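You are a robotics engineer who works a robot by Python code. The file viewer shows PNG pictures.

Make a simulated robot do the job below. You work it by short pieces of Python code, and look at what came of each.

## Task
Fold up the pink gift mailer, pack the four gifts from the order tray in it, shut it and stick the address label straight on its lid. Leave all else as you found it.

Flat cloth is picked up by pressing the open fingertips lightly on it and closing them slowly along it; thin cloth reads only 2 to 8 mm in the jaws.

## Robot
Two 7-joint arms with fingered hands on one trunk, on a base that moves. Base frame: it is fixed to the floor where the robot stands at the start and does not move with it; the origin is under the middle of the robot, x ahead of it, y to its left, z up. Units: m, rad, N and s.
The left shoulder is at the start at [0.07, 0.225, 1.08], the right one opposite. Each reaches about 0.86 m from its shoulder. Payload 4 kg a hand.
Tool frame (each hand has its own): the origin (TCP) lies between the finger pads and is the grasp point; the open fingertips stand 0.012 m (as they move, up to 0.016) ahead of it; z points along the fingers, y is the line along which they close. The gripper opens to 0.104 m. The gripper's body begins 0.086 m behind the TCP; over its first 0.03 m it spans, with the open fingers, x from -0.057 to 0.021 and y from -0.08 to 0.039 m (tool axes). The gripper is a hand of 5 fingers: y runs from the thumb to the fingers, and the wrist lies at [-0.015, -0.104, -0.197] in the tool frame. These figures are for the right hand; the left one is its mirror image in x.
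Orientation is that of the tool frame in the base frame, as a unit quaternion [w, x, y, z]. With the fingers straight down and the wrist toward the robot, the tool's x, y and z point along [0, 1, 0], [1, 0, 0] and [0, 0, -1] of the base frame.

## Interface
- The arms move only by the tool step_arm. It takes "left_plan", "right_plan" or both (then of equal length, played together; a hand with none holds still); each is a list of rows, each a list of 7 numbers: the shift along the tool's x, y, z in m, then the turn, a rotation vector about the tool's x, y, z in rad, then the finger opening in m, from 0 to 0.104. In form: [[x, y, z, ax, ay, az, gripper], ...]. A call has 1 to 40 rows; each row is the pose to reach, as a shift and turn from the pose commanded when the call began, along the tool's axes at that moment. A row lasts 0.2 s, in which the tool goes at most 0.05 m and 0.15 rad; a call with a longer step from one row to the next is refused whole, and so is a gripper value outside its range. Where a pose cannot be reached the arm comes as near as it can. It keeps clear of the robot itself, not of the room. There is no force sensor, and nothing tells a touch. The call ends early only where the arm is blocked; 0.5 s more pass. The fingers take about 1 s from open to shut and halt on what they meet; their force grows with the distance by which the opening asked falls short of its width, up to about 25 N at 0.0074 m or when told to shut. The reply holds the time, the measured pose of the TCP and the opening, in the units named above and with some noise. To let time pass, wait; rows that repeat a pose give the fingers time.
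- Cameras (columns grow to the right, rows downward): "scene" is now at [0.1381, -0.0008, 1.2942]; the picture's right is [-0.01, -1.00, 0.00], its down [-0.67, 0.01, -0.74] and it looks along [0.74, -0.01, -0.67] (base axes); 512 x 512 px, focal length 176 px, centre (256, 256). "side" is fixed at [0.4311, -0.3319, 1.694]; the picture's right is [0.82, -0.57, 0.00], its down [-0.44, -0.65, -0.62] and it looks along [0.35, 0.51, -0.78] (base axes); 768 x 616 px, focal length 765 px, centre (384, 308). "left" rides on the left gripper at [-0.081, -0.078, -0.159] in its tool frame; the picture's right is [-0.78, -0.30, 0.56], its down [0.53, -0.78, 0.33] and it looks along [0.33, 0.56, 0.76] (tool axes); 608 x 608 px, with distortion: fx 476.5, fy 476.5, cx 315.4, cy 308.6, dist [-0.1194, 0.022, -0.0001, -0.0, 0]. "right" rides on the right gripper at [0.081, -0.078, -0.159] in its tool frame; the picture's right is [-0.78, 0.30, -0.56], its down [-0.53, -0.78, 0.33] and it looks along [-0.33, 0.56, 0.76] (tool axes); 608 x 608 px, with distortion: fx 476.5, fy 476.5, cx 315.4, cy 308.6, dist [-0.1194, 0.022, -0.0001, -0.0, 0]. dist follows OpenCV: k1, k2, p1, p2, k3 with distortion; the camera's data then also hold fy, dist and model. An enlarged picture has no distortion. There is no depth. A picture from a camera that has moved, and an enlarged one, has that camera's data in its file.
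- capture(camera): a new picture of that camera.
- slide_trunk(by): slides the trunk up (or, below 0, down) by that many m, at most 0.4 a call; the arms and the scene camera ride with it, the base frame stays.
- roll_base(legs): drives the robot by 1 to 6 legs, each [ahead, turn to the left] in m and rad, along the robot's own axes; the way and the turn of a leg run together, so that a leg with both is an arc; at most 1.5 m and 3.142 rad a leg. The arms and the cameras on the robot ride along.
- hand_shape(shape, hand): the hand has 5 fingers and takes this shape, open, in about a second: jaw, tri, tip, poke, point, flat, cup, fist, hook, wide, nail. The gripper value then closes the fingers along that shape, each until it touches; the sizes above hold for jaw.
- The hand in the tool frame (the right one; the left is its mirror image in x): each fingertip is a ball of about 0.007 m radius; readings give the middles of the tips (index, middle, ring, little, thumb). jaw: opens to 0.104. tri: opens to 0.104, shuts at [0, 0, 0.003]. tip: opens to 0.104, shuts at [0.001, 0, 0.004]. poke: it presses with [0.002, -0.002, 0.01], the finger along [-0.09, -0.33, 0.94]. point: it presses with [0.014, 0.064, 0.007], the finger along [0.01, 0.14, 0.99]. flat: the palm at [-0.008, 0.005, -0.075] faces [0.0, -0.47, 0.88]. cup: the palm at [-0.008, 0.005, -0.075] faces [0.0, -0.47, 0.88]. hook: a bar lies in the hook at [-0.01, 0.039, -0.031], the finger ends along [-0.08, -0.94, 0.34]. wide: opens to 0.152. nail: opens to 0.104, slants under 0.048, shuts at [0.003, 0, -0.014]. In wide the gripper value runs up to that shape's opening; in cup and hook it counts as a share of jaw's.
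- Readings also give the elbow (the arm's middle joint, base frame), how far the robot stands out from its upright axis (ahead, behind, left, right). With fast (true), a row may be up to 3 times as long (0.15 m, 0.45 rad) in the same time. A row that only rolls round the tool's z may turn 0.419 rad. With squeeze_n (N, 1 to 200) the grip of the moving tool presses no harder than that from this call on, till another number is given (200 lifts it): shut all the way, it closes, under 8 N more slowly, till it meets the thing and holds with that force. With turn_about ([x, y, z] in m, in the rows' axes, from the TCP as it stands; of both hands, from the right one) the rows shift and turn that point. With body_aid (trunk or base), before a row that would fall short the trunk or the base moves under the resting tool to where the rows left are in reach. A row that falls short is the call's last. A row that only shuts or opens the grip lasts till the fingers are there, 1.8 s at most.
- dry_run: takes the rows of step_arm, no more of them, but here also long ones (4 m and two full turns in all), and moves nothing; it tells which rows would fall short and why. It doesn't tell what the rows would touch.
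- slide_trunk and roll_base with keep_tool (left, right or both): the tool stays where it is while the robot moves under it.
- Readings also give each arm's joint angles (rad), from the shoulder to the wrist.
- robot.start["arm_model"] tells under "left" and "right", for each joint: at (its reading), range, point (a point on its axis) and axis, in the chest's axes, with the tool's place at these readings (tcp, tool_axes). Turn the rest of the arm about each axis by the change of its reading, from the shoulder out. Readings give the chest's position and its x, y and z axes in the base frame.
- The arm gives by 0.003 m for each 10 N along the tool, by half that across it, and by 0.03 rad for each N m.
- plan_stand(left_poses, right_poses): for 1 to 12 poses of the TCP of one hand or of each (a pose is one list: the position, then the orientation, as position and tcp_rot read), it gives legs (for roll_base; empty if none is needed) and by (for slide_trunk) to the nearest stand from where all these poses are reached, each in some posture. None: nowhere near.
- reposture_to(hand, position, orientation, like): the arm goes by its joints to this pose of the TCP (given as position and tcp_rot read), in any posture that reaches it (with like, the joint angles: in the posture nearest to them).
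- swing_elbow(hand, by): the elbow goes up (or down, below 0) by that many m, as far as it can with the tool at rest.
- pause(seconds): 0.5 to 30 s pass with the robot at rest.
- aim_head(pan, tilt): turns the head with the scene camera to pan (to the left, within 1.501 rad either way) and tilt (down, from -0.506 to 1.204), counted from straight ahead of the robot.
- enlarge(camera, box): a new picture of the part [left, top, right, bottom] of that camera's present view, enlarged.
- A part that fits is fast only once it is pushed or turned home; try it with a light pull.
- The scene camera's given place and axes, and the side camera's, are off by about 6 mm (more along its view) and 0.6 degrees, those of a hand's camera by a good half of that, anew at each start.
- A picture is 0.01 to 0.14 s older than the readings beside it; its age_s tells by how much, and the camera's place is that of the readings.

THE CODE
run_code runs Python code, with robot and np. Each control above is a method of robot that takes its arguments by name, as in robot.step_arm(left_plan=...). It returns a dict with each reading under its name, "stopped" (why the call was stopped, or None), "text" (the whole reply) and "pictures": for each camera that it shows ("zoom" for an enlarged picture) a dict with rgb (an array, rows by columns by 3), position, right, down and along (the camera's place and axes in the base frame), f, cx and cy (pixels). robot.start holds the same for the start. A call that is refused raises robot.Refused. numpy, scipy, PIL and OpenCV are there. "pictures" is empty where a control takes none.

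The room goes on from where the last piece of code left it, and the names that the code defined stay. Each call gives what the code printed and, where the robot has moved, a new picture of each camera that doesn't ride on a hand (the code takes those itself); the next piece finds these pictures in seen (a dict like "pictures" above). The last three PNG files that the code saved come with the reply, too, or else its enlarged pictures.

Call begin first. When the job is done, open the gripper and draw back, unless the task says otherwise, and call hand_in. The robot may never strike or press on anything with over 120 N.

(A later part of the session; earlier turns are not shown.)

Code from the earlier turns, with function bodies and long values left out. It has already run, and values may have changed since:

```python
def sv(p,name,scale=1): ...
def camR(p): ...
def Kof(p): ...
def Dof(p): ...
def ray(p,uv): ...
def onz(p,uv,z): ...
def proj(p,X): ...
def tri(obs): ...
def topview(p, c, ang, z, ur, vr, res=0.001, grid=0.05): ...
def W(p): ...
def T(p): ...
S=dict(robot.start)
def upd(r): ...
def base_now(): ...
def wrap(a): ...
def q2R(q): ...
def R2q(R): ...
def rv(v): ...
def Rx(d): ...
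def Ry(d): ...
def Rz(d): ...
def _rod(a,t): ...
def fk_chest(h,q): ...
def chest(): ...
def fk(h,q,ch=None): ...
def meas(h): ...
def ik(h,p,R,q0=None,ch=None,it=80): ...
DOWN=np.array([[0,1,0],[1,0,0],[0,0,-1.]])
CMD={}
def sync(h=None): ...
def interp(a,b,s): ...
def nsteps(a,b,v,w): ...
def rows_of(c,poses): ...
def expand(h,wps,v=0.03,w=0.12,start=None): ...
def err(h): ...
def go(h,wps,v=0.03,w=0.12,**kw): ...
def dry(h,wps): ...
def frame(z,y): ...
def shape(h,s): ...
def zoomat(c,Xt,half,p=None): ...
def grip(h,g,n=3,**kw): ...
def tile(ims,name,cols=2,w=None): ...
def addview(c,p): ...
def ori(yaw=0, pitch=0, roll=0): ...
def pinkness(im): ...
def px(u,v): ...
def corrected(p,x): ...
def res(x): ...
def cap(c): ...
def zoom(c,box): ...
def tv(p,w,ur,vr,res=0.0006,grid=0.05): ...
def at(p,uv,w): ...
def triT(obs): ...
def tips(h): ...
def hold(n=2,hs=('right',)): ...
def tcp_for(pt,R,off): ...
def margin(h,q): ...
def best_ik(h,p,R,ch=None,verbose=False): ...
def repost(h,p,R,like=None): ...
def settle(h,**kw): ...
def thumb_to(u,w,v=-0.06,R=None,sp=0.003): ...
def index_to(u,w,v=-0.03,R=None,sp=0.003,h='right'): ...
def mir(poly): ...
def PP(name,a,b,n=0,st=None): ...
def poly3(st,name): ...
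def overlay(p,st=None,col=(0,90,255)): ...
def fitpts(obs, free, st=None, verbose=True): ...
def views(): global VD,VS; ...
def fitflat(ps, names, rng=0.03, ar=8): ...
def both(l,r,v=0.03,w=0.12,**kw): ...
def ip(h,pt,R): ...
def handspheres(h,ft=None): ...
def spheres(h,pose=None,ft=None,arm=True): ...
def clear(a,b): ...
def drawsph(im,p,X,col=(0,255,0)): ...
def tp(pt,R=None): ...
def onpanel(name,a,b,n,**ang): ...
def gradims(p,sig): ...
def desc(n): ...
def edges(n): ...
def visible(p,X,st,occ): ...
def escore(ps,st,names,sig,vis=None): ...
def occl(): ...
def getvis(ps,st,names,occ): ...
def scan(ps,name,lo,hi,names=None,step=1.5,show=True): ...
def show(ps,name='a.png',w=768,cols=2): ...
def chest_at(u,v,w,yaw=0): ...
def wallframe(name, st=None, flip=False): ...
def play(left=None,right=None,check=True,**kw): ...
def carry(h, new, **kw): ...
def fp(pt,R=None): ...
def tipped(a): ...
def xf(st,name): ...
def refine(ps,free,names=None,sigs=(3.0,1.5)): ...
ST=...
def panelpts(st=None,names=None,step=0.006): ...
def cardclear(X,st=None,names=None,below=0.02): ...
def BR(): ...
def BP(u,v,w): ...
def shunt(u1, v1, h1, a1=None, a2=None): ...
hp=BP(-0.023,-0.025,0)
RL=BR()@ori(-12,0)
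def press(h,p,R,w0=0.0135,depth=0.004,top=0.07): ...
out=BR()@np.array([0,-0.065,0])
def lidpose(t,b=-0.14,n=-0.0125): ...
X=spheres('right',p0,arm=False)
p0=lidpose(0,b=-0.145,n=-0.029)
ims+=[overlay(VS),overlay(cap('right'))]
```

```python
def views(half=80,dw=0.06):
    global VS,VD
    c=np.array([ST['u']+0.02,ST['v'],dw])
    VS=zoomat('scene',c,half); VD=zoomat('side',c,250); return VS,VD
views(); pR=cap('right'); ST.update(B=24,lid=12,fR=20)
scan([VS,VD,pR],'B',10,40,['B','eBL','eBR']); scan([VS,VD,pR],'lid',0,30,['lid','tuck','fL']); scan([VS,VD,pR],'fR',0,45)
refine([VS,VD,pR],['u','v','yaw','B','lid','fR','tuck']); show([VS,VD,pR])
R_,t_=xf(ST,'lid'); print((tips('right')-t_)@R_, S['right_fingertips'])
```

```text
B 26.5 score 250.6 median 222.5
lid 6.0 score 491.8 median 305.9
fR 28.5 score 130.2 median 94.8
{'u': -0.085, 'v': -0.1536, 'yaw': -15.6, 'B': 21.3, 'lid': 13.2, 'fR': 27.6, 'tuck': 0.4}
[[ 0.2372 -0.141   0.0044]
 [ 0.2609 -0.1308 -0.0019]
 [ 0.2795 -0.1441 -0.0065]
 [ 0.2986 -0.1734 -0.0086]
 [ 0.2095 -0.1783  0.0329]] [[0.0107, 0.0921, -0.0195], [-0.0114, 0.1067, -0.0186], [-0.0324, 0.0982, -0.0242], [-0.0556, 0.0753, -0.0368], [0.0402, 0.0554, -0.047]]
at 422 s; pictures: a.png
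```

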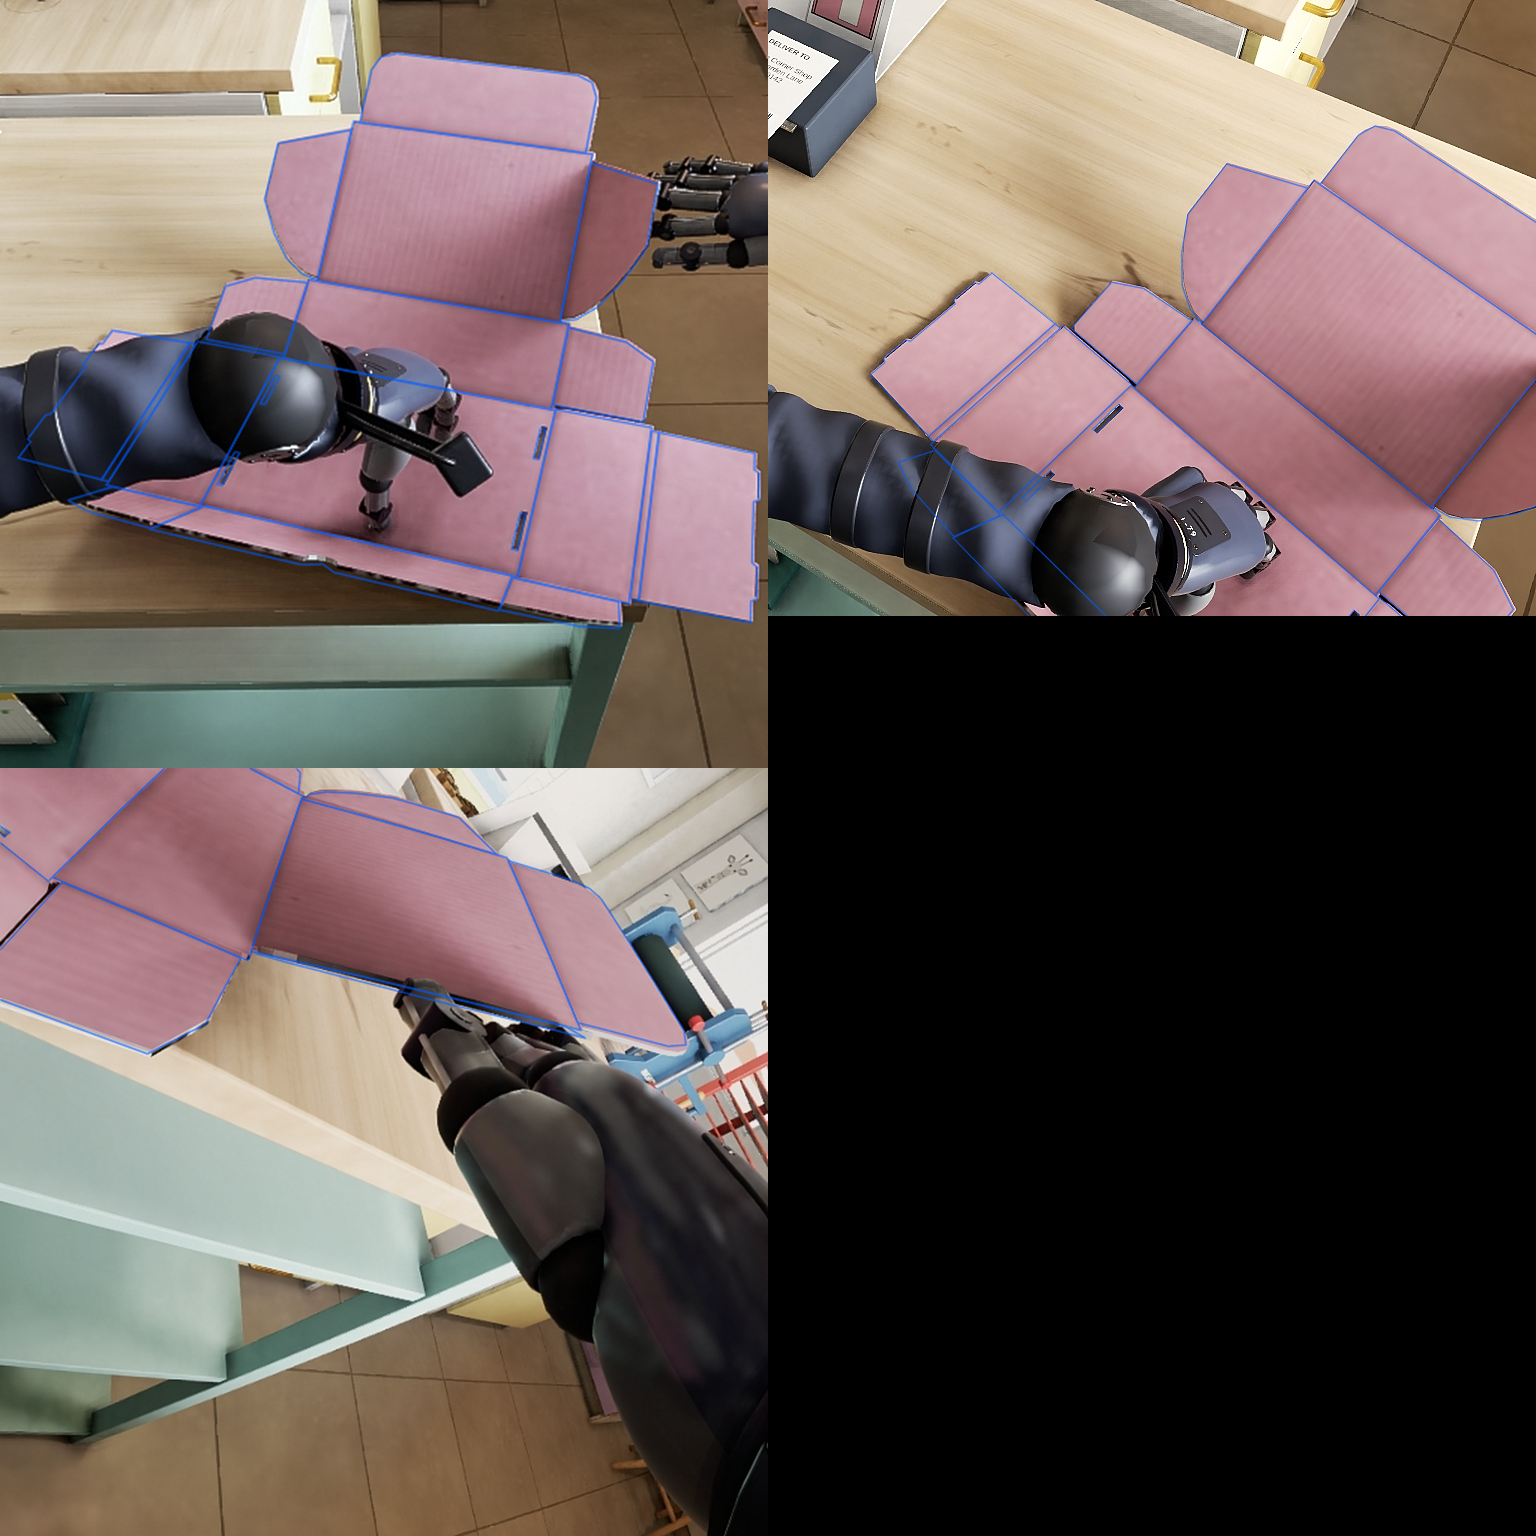

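```python
FLATR=np.array(S['right_fingertips'])
def lidpose(t,b=-0.088,n=-0.011,a=0.215,lid=9):
    R=BR()@Rz(86)@Rx(-min(48,t+lid-5))@Ry(-23)@DOWN
    return fp(onpanel('lid',a,b,n,B=t,lid=lid),R)
for t in(22,45,70):
    s=dict(ST);s.update(B=t,lid=9,fR=10); X=spheres('right',lidpose(t),arm=False); print(t,cardclear(X,s,below=0.02),X[84],(X[:,2]-X[:,3]).min(),ik('right',*lidpose(t))[0])
go('right',[lidpose(21,b=-0.125,n=-0.008,a=0.225,lid=12),lidpose(23)],v=0.006,w=0.04)
go('right',[lidpose(t) for t in range(26,47,4)],v=0.008); print(err('left'))
ST.update(B=46,lid=9,fR=15); views(); pR=cap('right')
scan([VS,VD,pR],'B',30,55,['B','eBL','eBR']); scan([VS,VD,pR],'lid',-5,30,['lid','tuck','fL']); scan([VS,VD,pR],'fR',0,60)
refine([VS,VD,pR],['u','v','yaw','B','lid','fR']); show([VS,VD,pR])
```

```text
22 {'lid': (-0.009, 39), 'tuck': (0.016, 58), 'fR': (-0.01, 39)} [-0.075  -0.4697  0.0831  0.022 ] 0.031578154955869485 [ 1.0713  0.6628 -1.2185  1.089   2.2039 -0.6559 -1.6969]
45 {'lid': (-0.009, 39), 'tuck': (0.015, 58), 'fR': (-0.009, 39)} [-0.1076 -0.4604  0.0917  0.022 ] 0.06969085357134627 [ 1.0774  0.8428 -1.2692  1.4868  1.9746 -0.3241 -1.6761]
70 {'lid': (-0.007, 7), 'fR': (-0.011, 27)} [-0.1566 -0.4467  0.1246  0.022 ] 0.10260855811855404 [ 1.2899  0.9761 -1.5369  1.7506  1.6289 -0.1811 -1.1698]
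right at [ 0.0974 -0.3769  0.0131] err [ 0.0021  0.0008 -0.001 ] [ 0.0036  0.0025 -0.0055] gap 0.0
right at [ 0.0793 -0.3734  0.0758] err [0.0017 0.0003 0.0005] [ 0.0008  0.0006 -0.0072] gap 0.0
(array([0.0005, 0.0009, 0.0054]), array([-0.0012, -0.0089,  0.0031]))
B 52.5 score 271.1 median 220.9
lid 10.0 score 357.1 median 228.0
fR 19.5 score 101.9 median 75.0
{'u': -0.0847, 'v': -0.1531, 'yaw': -15.4, 'B': 52.1, 'lid': 10.5, 'fR': 19.3}
at 428 s; pictures: scene, side, a.png
```

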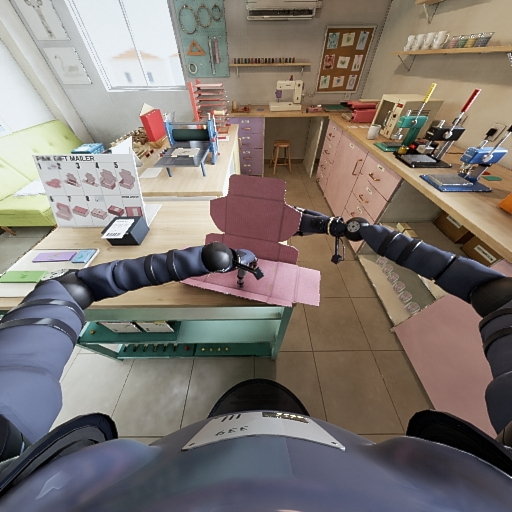

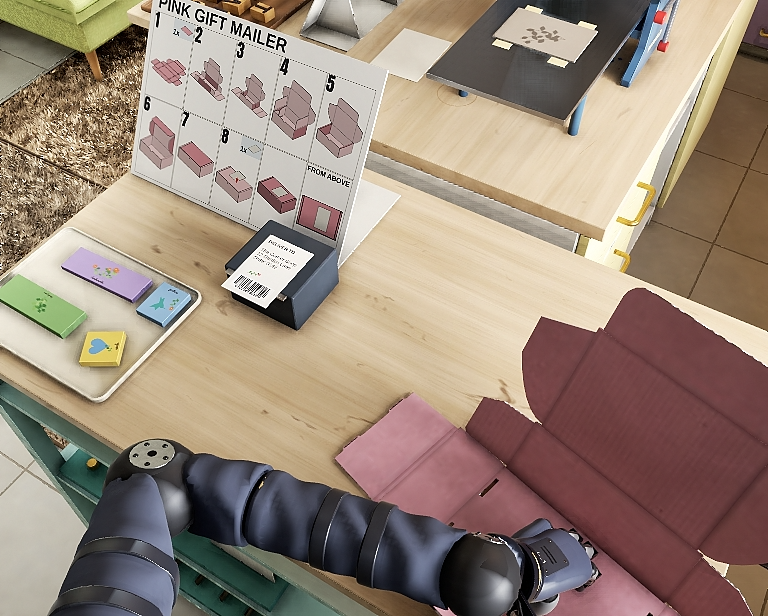

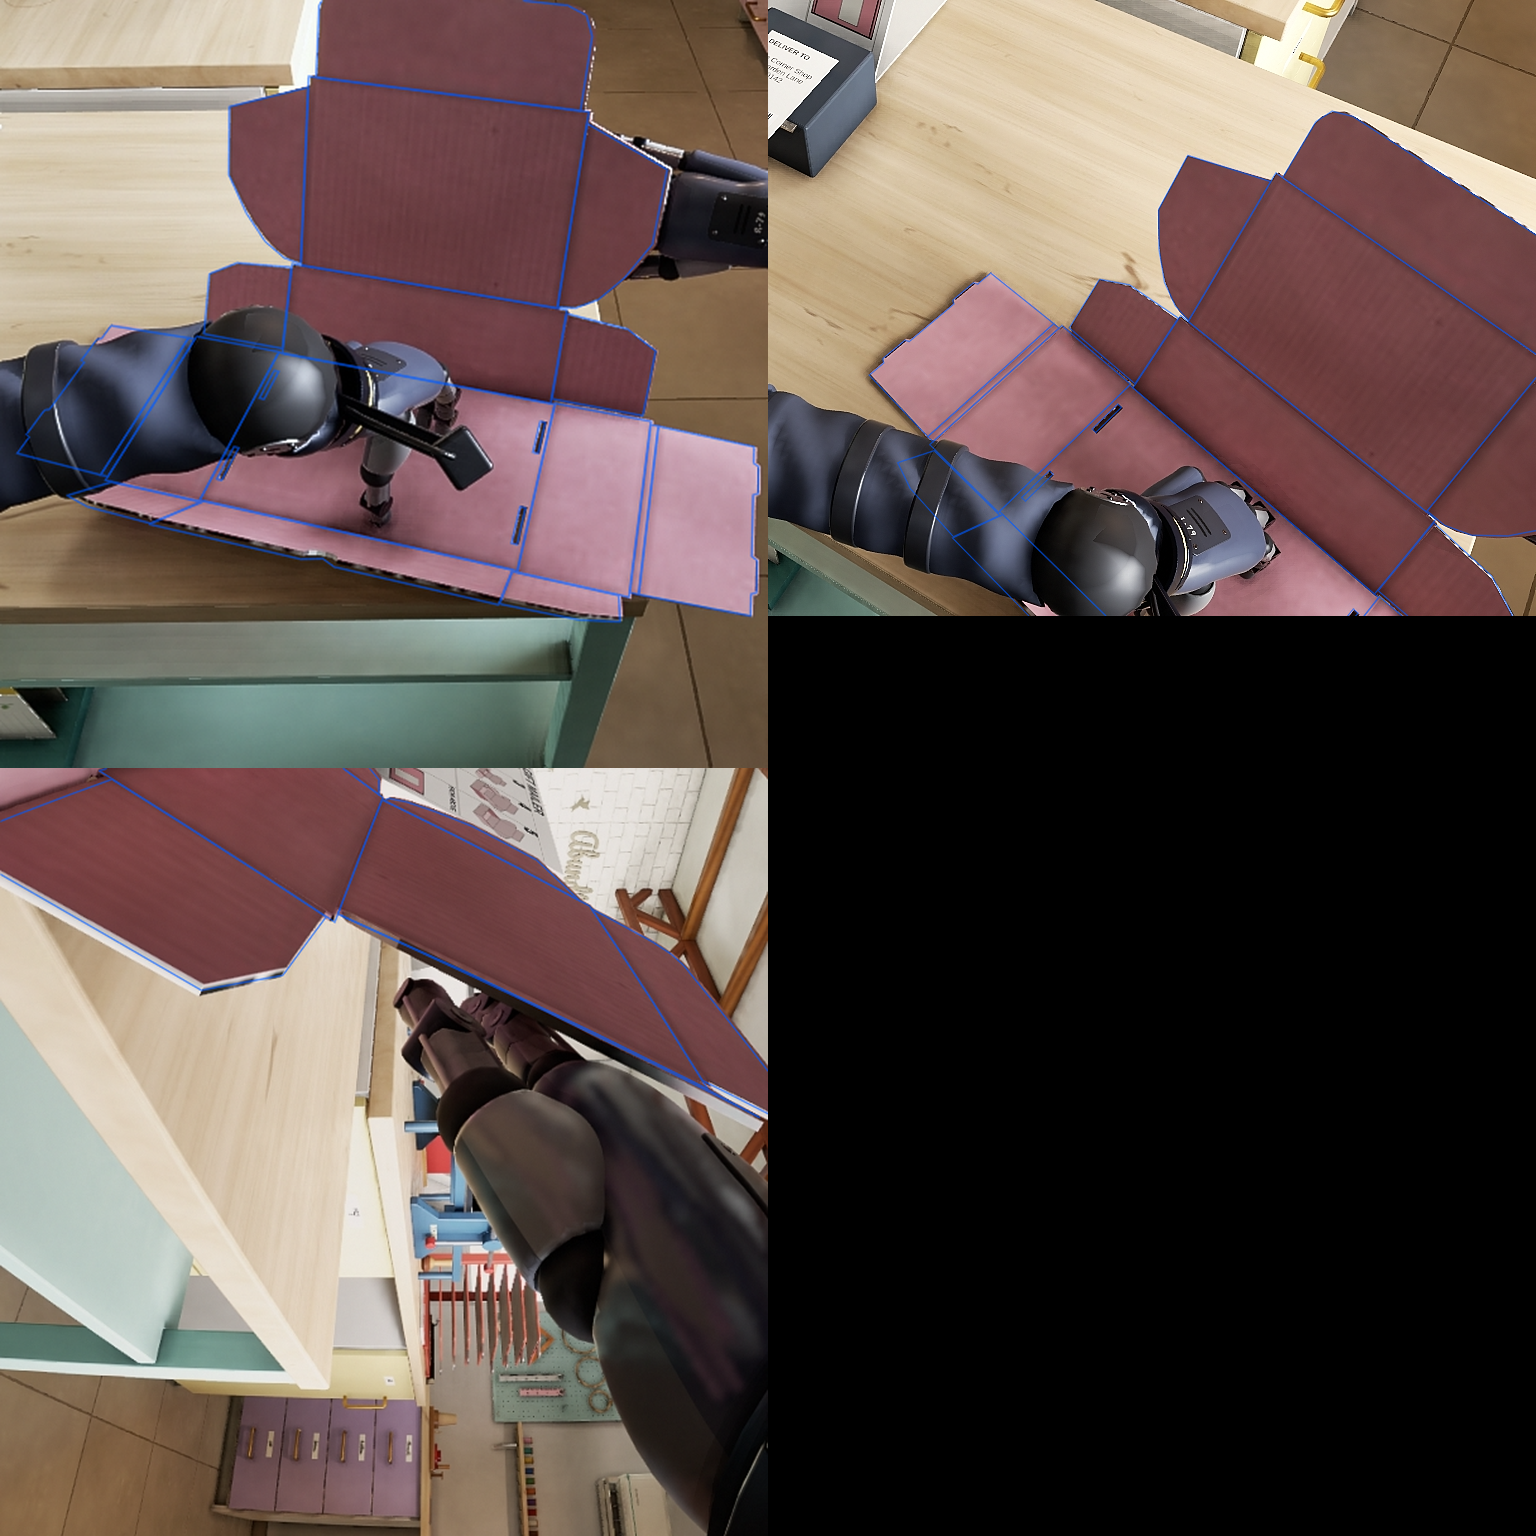

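```python
def lidpose(t,b=-0.088,n=-0.011,a=0.215,lid=9):
    R=BR()@Rz(86+max(0,t-46)*0.35)@Rx(-min(55,t+lid-5))@Ry(-23)@DOWN
    return fp(onpanel('lid',a,b,n,B=t,lid=lid),R)
go('right',[lidpose(t) for t in range(50,79,4)],v=0.008); print(err('left'),S['right_joint angles'])
ST.update(B=84,lid=9,fR=25); views(half=90,dw=0.1); pR=cap('right')
scan([VS,VD,pR],'B',70,95,['B','eBL','eBR']); scan([VS,VD,pR],'lid',-5,30,['lid','tuck','fL']); scan([VS,VD,pR],'fR',0,70)
refine([VS,VD,pR],['u','v','yaw','B','lid','fR']); ims=[overlay(VS),overlay(VD)]
go('right',[lidpose(t) for t in range(74,29,-4)],v=0.012)
ST.update(B=52,lid=0,fR=5); views(half=90,dw=0.1); pR=cap('right')
scan([VS,VD,pR],'B',30,75,['B','eBL','eBR']); scan([VS,VD,pR],'lid',-10,20,['lid','tuck','fL']); scan([VS,VD,pR],'fR',-5,50)
refine([VS,VD,pR],['u','v','yaw','B','lid','fR']); ims+=[overlay(VS),overlay(pR)]; tile(ims,'a.png',w=768)
```

```text
right at [ 0.0352 -0.3483  0.1188] err [0.0022 0.0014 0.0008] [-0.004  -0.0094 -0.0062] gap 0.0
(array([0.0003, 0.0007, 0.0051]), array([-0.005 , -0.0102,  0.0018])) [1.045, 0.92, -1.176, 1.66, 2.075, -0.417, -1.894]
B 83.5 score 330.1 median 262.0
lid 7.0 score 454.4 median 229.4
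fR 19.5 score 132.5 median 82.7
{'u': -0.0846, 'v': -0.1526, 'yaw': -15.4, 'B': 83.7, 'lid': 6.8, 'fR': 18.6}
right at [ 0.097  -0.3754  0.0343] err [0.0031 0.0001 0.0004] [ 0.0031 -0.0036 -0.0019] gap 0.0961
B 42.0 score 270.2 median 218.7
lid 3.5 score 481.7 median 297.1
fR 10.0 score 105.7 median 82.2
{'u': -0.085, 'v': -0.1534, 'yaw': -15.6, 'B': 42.6, 'lid': 2.0, 'fR': 9.7}
at 435 s; pictures: scene, side, a.png
```

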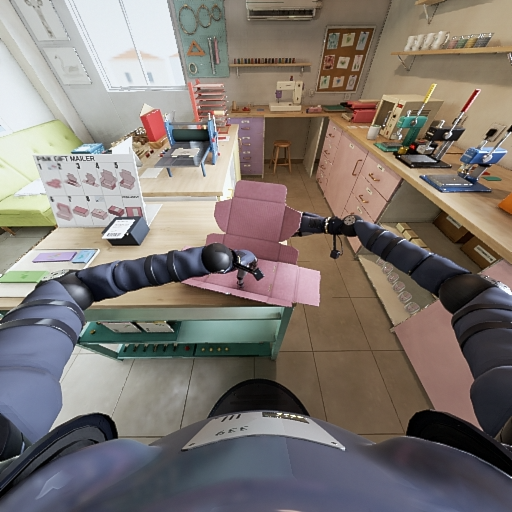

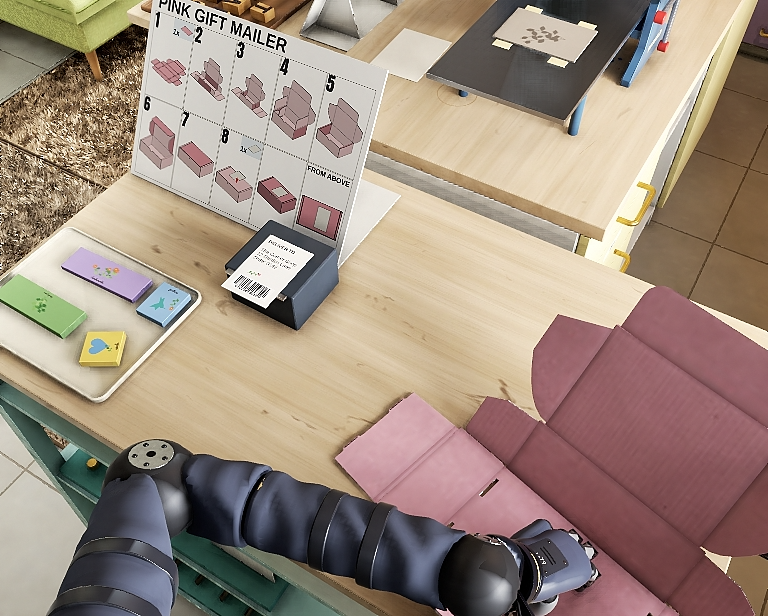

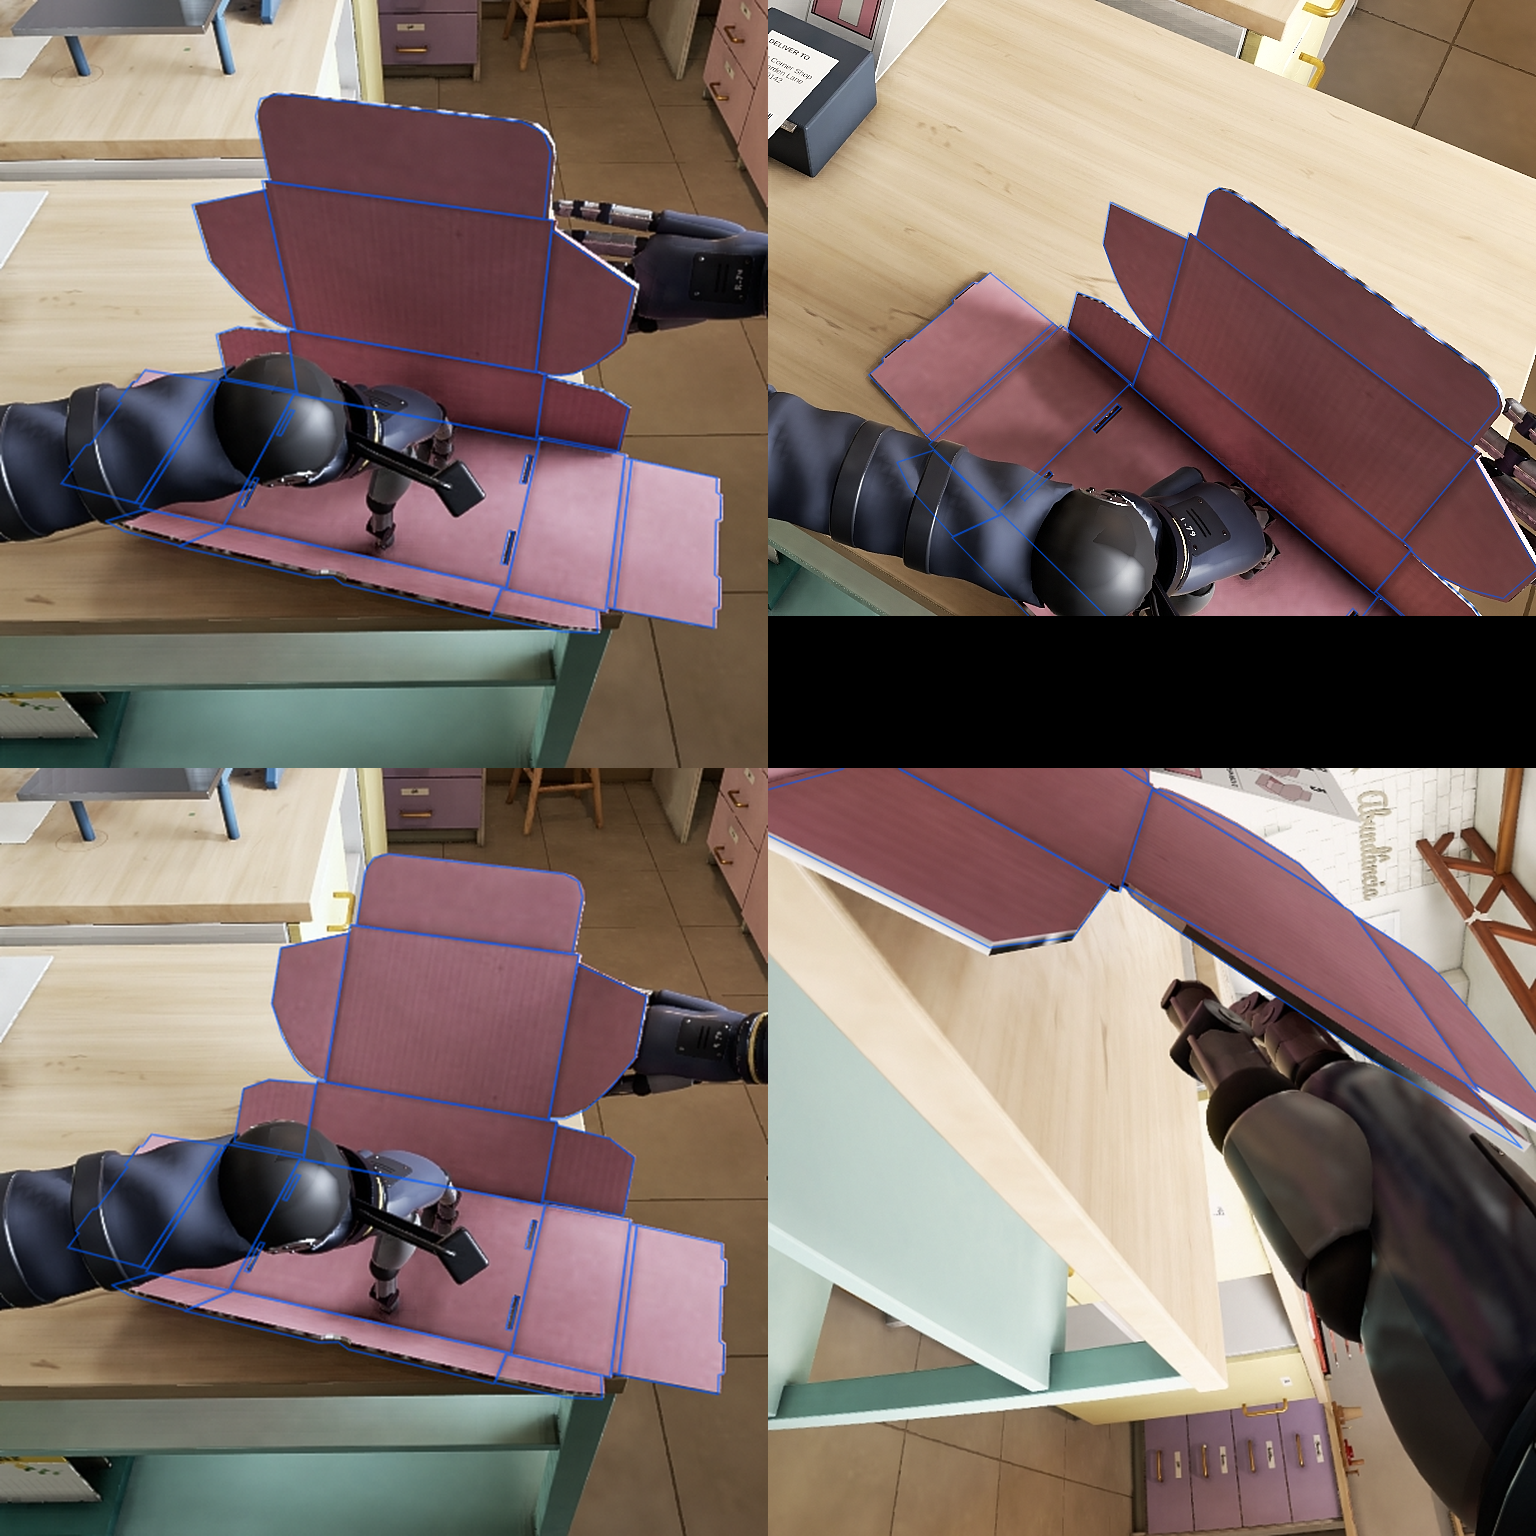

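```python
def lidpose(t,b=-0.088,n=-0.011,a=0.215,lid=7):
    R=BR()@Rz(86+max(0,t-46)*0.35)@Rx(-min(60,t+lid-5))@Ry(-23)@DOWN
    return fp(onpanel('lid',a,b,n,B=t,lid=lid),R)
XL=spheres('left')
for t in(105,115,120,125):
    s=dict(ST);s.update(B=t,lid=7,fR=25); print(t,cardclear(XL,s,['B','lid','tuck','fR','fL'],below=0.03),clear(XL,spheres('right',lidpose(t-4))))
go('right',[lidpose(t) for t in range(34,113,4)],v=0.012); print(err('left'),S['right_joint angles'])
ST.update(B=114,lid=7,fR=25); views(half=90,dw=0.1); pR=cap('right')
scan([VS,VD,pR],'B',100,125,['B','eBL','eBR','lid']); scan([VS,VD,pR],'lid',-5,30,['lid','tuck','fL']); scan([VS,VD,pR],'fR',0,70)
refine([VS,VD,pR],['u','v','yaw','B','lid','fR']); ims=[overlay(VS),overlay(VD)]
go('right',[lidpose(t) for t in range(106,49,-4)],v=0.012)
ST.update(B=75,lid=0,fR=5); views(half=90,dw=0.1); pR=cap('right')
scan([VS,VD,pR],'B',50,100,['B','eBL','eBR','lid']); scan([VS,VD,pR],'lid',-10,20,['lid','tuck','fL']); scan([VS,VD,pR],'fR',-5,50)
refine([VS,VD,pR],['u','v','yaw','B','lid','fR']); ims+=[overlay(VS),overlay(pR)]; tile(ims,'a.png',w=768)
```

```text
105 {'B': (0.022, 20), 'lid': (0.024, 19)} 0.0663806008284781
115 {'B': (0.01, 20), 'lid': (0.007, 27), 'tuck': (0.012, 76)} 0.0524698488251772
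120 {'B': (0.004, 19), 'lid': (-0.008, 76), 'tuck': (-0.007, 76)} 0.046457252012316534
125 {'B': (-0.002, 19), 'lid': (-0.027, 76), 'tuck': (-0.025, 76)} 0.039380452558991516
right at [-0.0205 -0.3212  0.1192] err [ 0.0024 -0.0002  0.0009] [-0.0014 -0.0026 -0.0037] gap 0.0961
(array([0.0003, 0.0007, 0.0054]), array([-0.0018, -0.007 ,  0.0003])) [0.881, 0.942, -1.023, 1.784, 2.15, -0.525, -2.119]
B 115.0 score 374.2 median 329.0
lid 4.0 score 320.4 median 234.5
fR 15.0 score 106.3 median 81.4
{'u': -0.085, 'v': -0.1536, 'yaw': -15.6, 'B': 113.6, 'lid': 6.5, 'fR': 16.0}
right at [ 0.0754 -0.3722  0.0836] err [-0.0009  0.     -0.0002] [ 0.0067 -0.0016 -0.0029] gap 0.0
B 71.0 score 388.3 median 248.1
lid 0.5 score 436.0 median 289.2
fR 11.5 score 120.8 median 88.4
{'u': -0.0851, 'v': -0.1529, 'yaw': -15.3, 'B': 70.5, 'lid': 1.0, 'fR': 12.2}
at 443 s; pictures: scene, side, a.png
```

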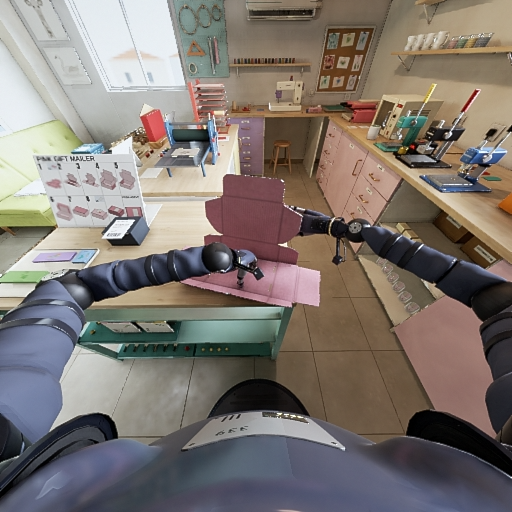

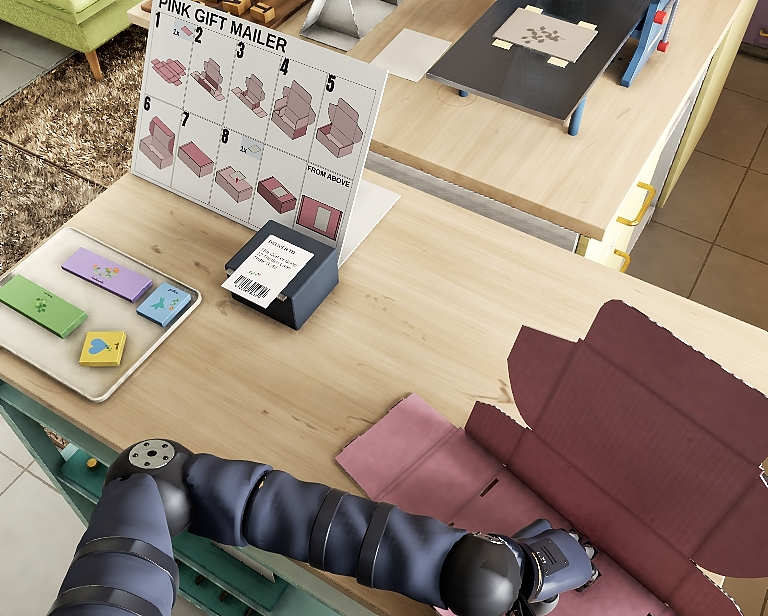

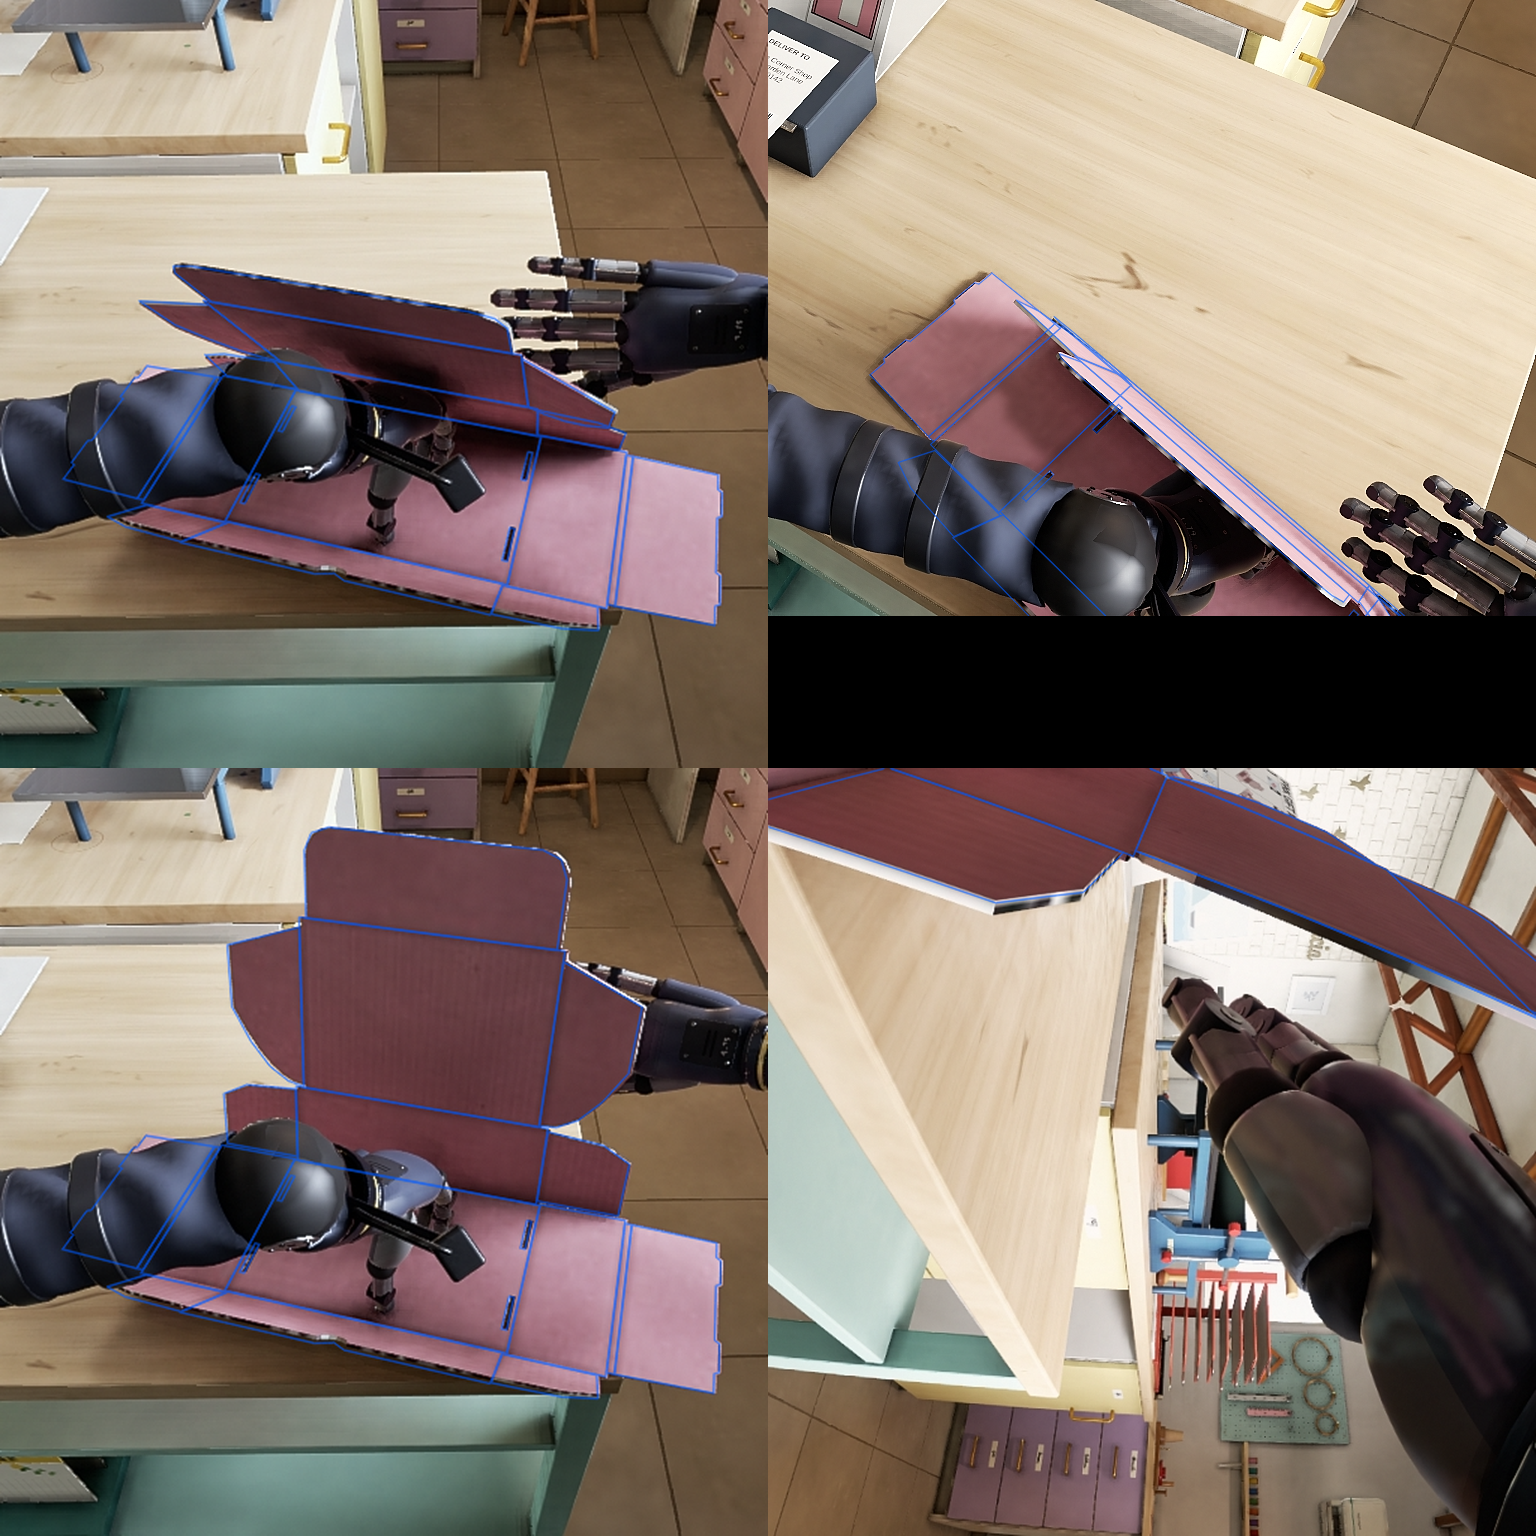

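```python
hp=BP(-0.015,0.228,0); RL=BR()@ori(-25,0)
X=spheres('left',(hp+[0,0,0.012],RL))
for t in(115,130,138):
    s=dict(ST);s.update(B=t,lid=7,fR=15); print(t,cardclear(X,s,['B','lid','tuck','fL','eBL','F','eFL'],below=0.04),cardclear(spheres('right',lidpose(t-4)),s,['F','eFR','eBR','SR','iR'],below=0.04))
up=CMD['left'][0]+[0,0,0.1]
go('left',[(CMD['left'][0]+[0,0,0.02],None)],v=0.008,quiet=True)
go('left',[(up,None),(hp+[0,0,0.11],RL)],v=0.03,quiet=True)
press('left',hp,RL,w0=0.014,depth=0.004,top=0.06)
go('right',[lidpose(t) for t in range(54,131,4)],v=0.012); print(err('left'),S['right_joint angles'])
ST.update(B=131,lid=7,fR=16); views(half=90,dw=0.1); pR=cap('right')
scan([VS,VD,pR],'B',115,140,['B','eBL','eBR','lid','tuck']); refine([VS,VD,pR],['u','v','yaw','B','lid','fR']); ims=[overlay(VS),overlay(VD)]
go('right',[lidpose(t) for t in range(126,65,-4)],v=0.012)
ST.update(B=88,lid=0,fR=10); views(half=90,dw=0.1); pR=cap('right')
scan([VS,VD,pR],'B',65,110,['B','eBL','eBR','lid','tuck']); refine([VS,VD,pR],['u','v','yaw','B','lid','fR','F']); ims+=[overlay(VS),overlay(VD)]; tile(ims,'a.png',w=768)
```

```text
115 {'fL': (0.04, 11), 'eBL': (0.025, 20)} {'eBR': (0.036, 72)}
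130 {'fL': (0.033, 12), 'eBL': (0.018, 6)} {'eBR': (0.031, 72)}
138 {'fL': (0.039, 12), 'eBL': (0.013, 6)} {'eBR': (0.029, 72)}
left at [-0.0408  0.0694  0.014 ] err [-0.0015 -0.0016  0.004 ] [ 0.0002 -0.0102  0.0026] gap 0.0702
[0.0102 0.0102 0.0147 0.0272 0.0112]
right at [-0.0541 -0.3     0.0959] err [0.0006 0.0016 0.0009] [ 0.0058  0.0012 -0.005 ] gap 0.0
(array([-0.0003, -0.0038,  0.0042]), array([-0.0017, -0.0106,  0.0026])) [0.791, 0.92, -0.986, 1.791, 2.227, -0.616, -2.271]
B 122.5 score 354.4 median 320.0
{'u': -0.1077, 'v': -0.1416, 'yaw': -22.3, 'B': 111.8, 'lid': 7.7, 'fR': 4.2}
right at [ 0.0094 -0.3636  0.1132] err [0.0011 0.001  0.0009] [0.0025 0.0012 0.0013] gap 0.0
B 89.0 score 340.0 median 246.1
{'u': -0.1277, 'v': -0.1358, 'yaw': -26.4, 'B': 76.1, 'lid': 8.4, 'fR': 9.5, 'F': 63.1}
at 460 s; pictures: scene, side, a.png
```

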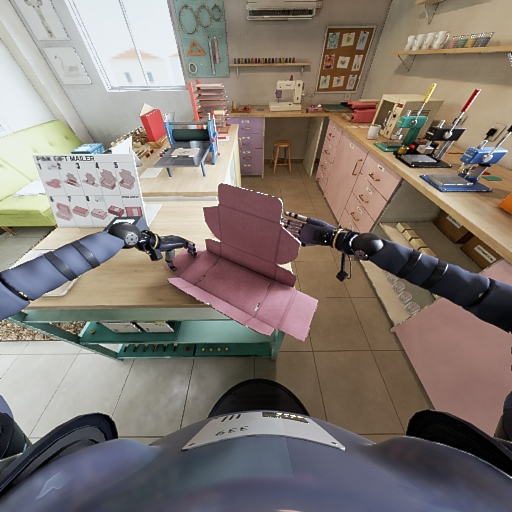

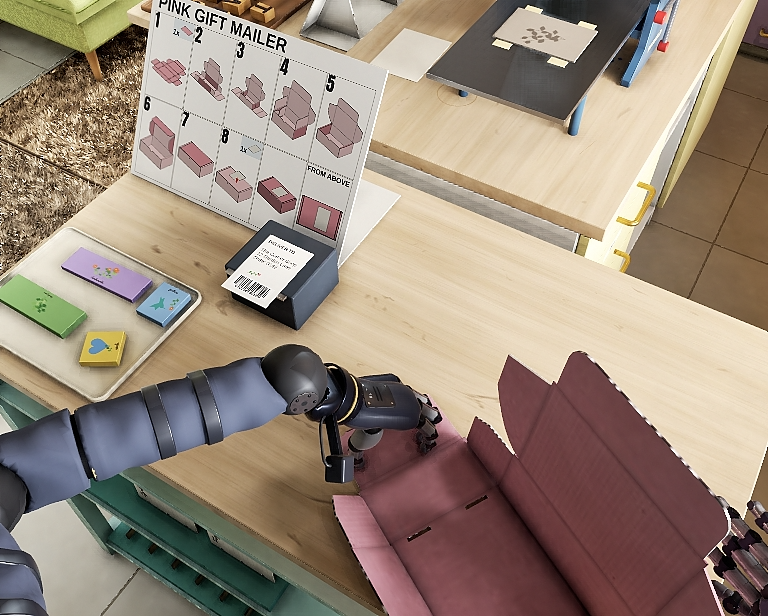

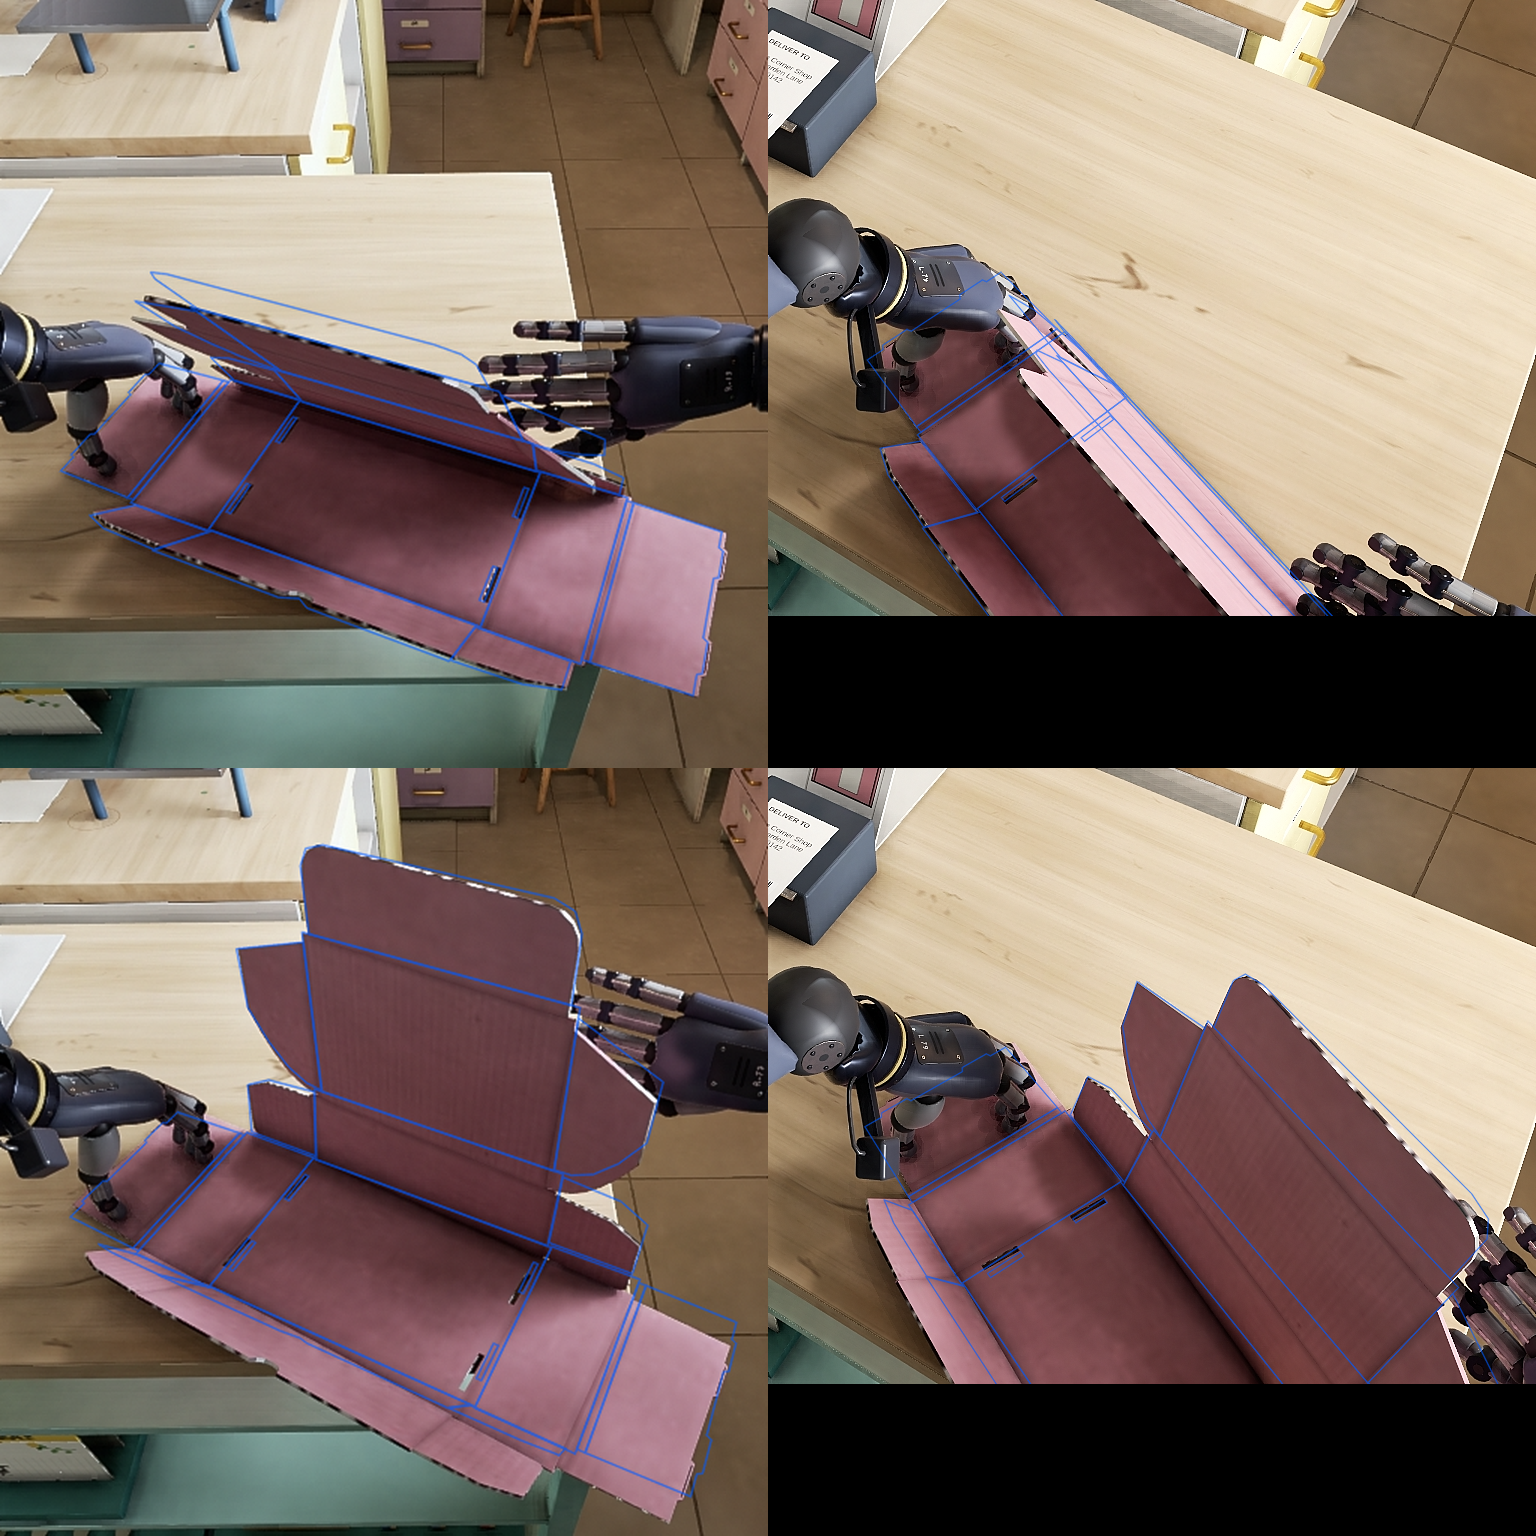

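```python
go('right',[(CMD['right'][0]+[0.03,-0.03,0.0],None),(CMD['right'][0]+[0.0,-0.16,0.03],None)],v=0.025,quiet=True)
ST.update(u=-0.134,v=-0.134,yaw=-29.5,F=47,B=75,lid=1,fR=10)
views(half=90,dw=0.1)
refine([VS,VD],['u','v','yaw'],['floor','SL','iL','SR','iR'],sigs=(6,3,1.5))
scan([VS,VD],'B',60,100,['B','eBL','eBR','lid','tuck','fL']);scan([VS,VD],'F',35,60,['F','eFL','eFR']); refine([VS,VD],['u','v','yaw','B','lid','fR','F']); show([VS,VD])
```

```text
{'u': -0.1348, 'v': -0.1354, 'yaw': -29.6}
B 82.5 score 422.8 median 246.2
F 47.0 score 231.2 median 167.5
{'u': -0.1325, 'v': -0.1315, 'yaw': -29.6, 'B': 81.5, 'lid': 1.2, 'fR': 10.1, 'F': 47.2}
at 462 s; pictures: scene, side, a.png
```

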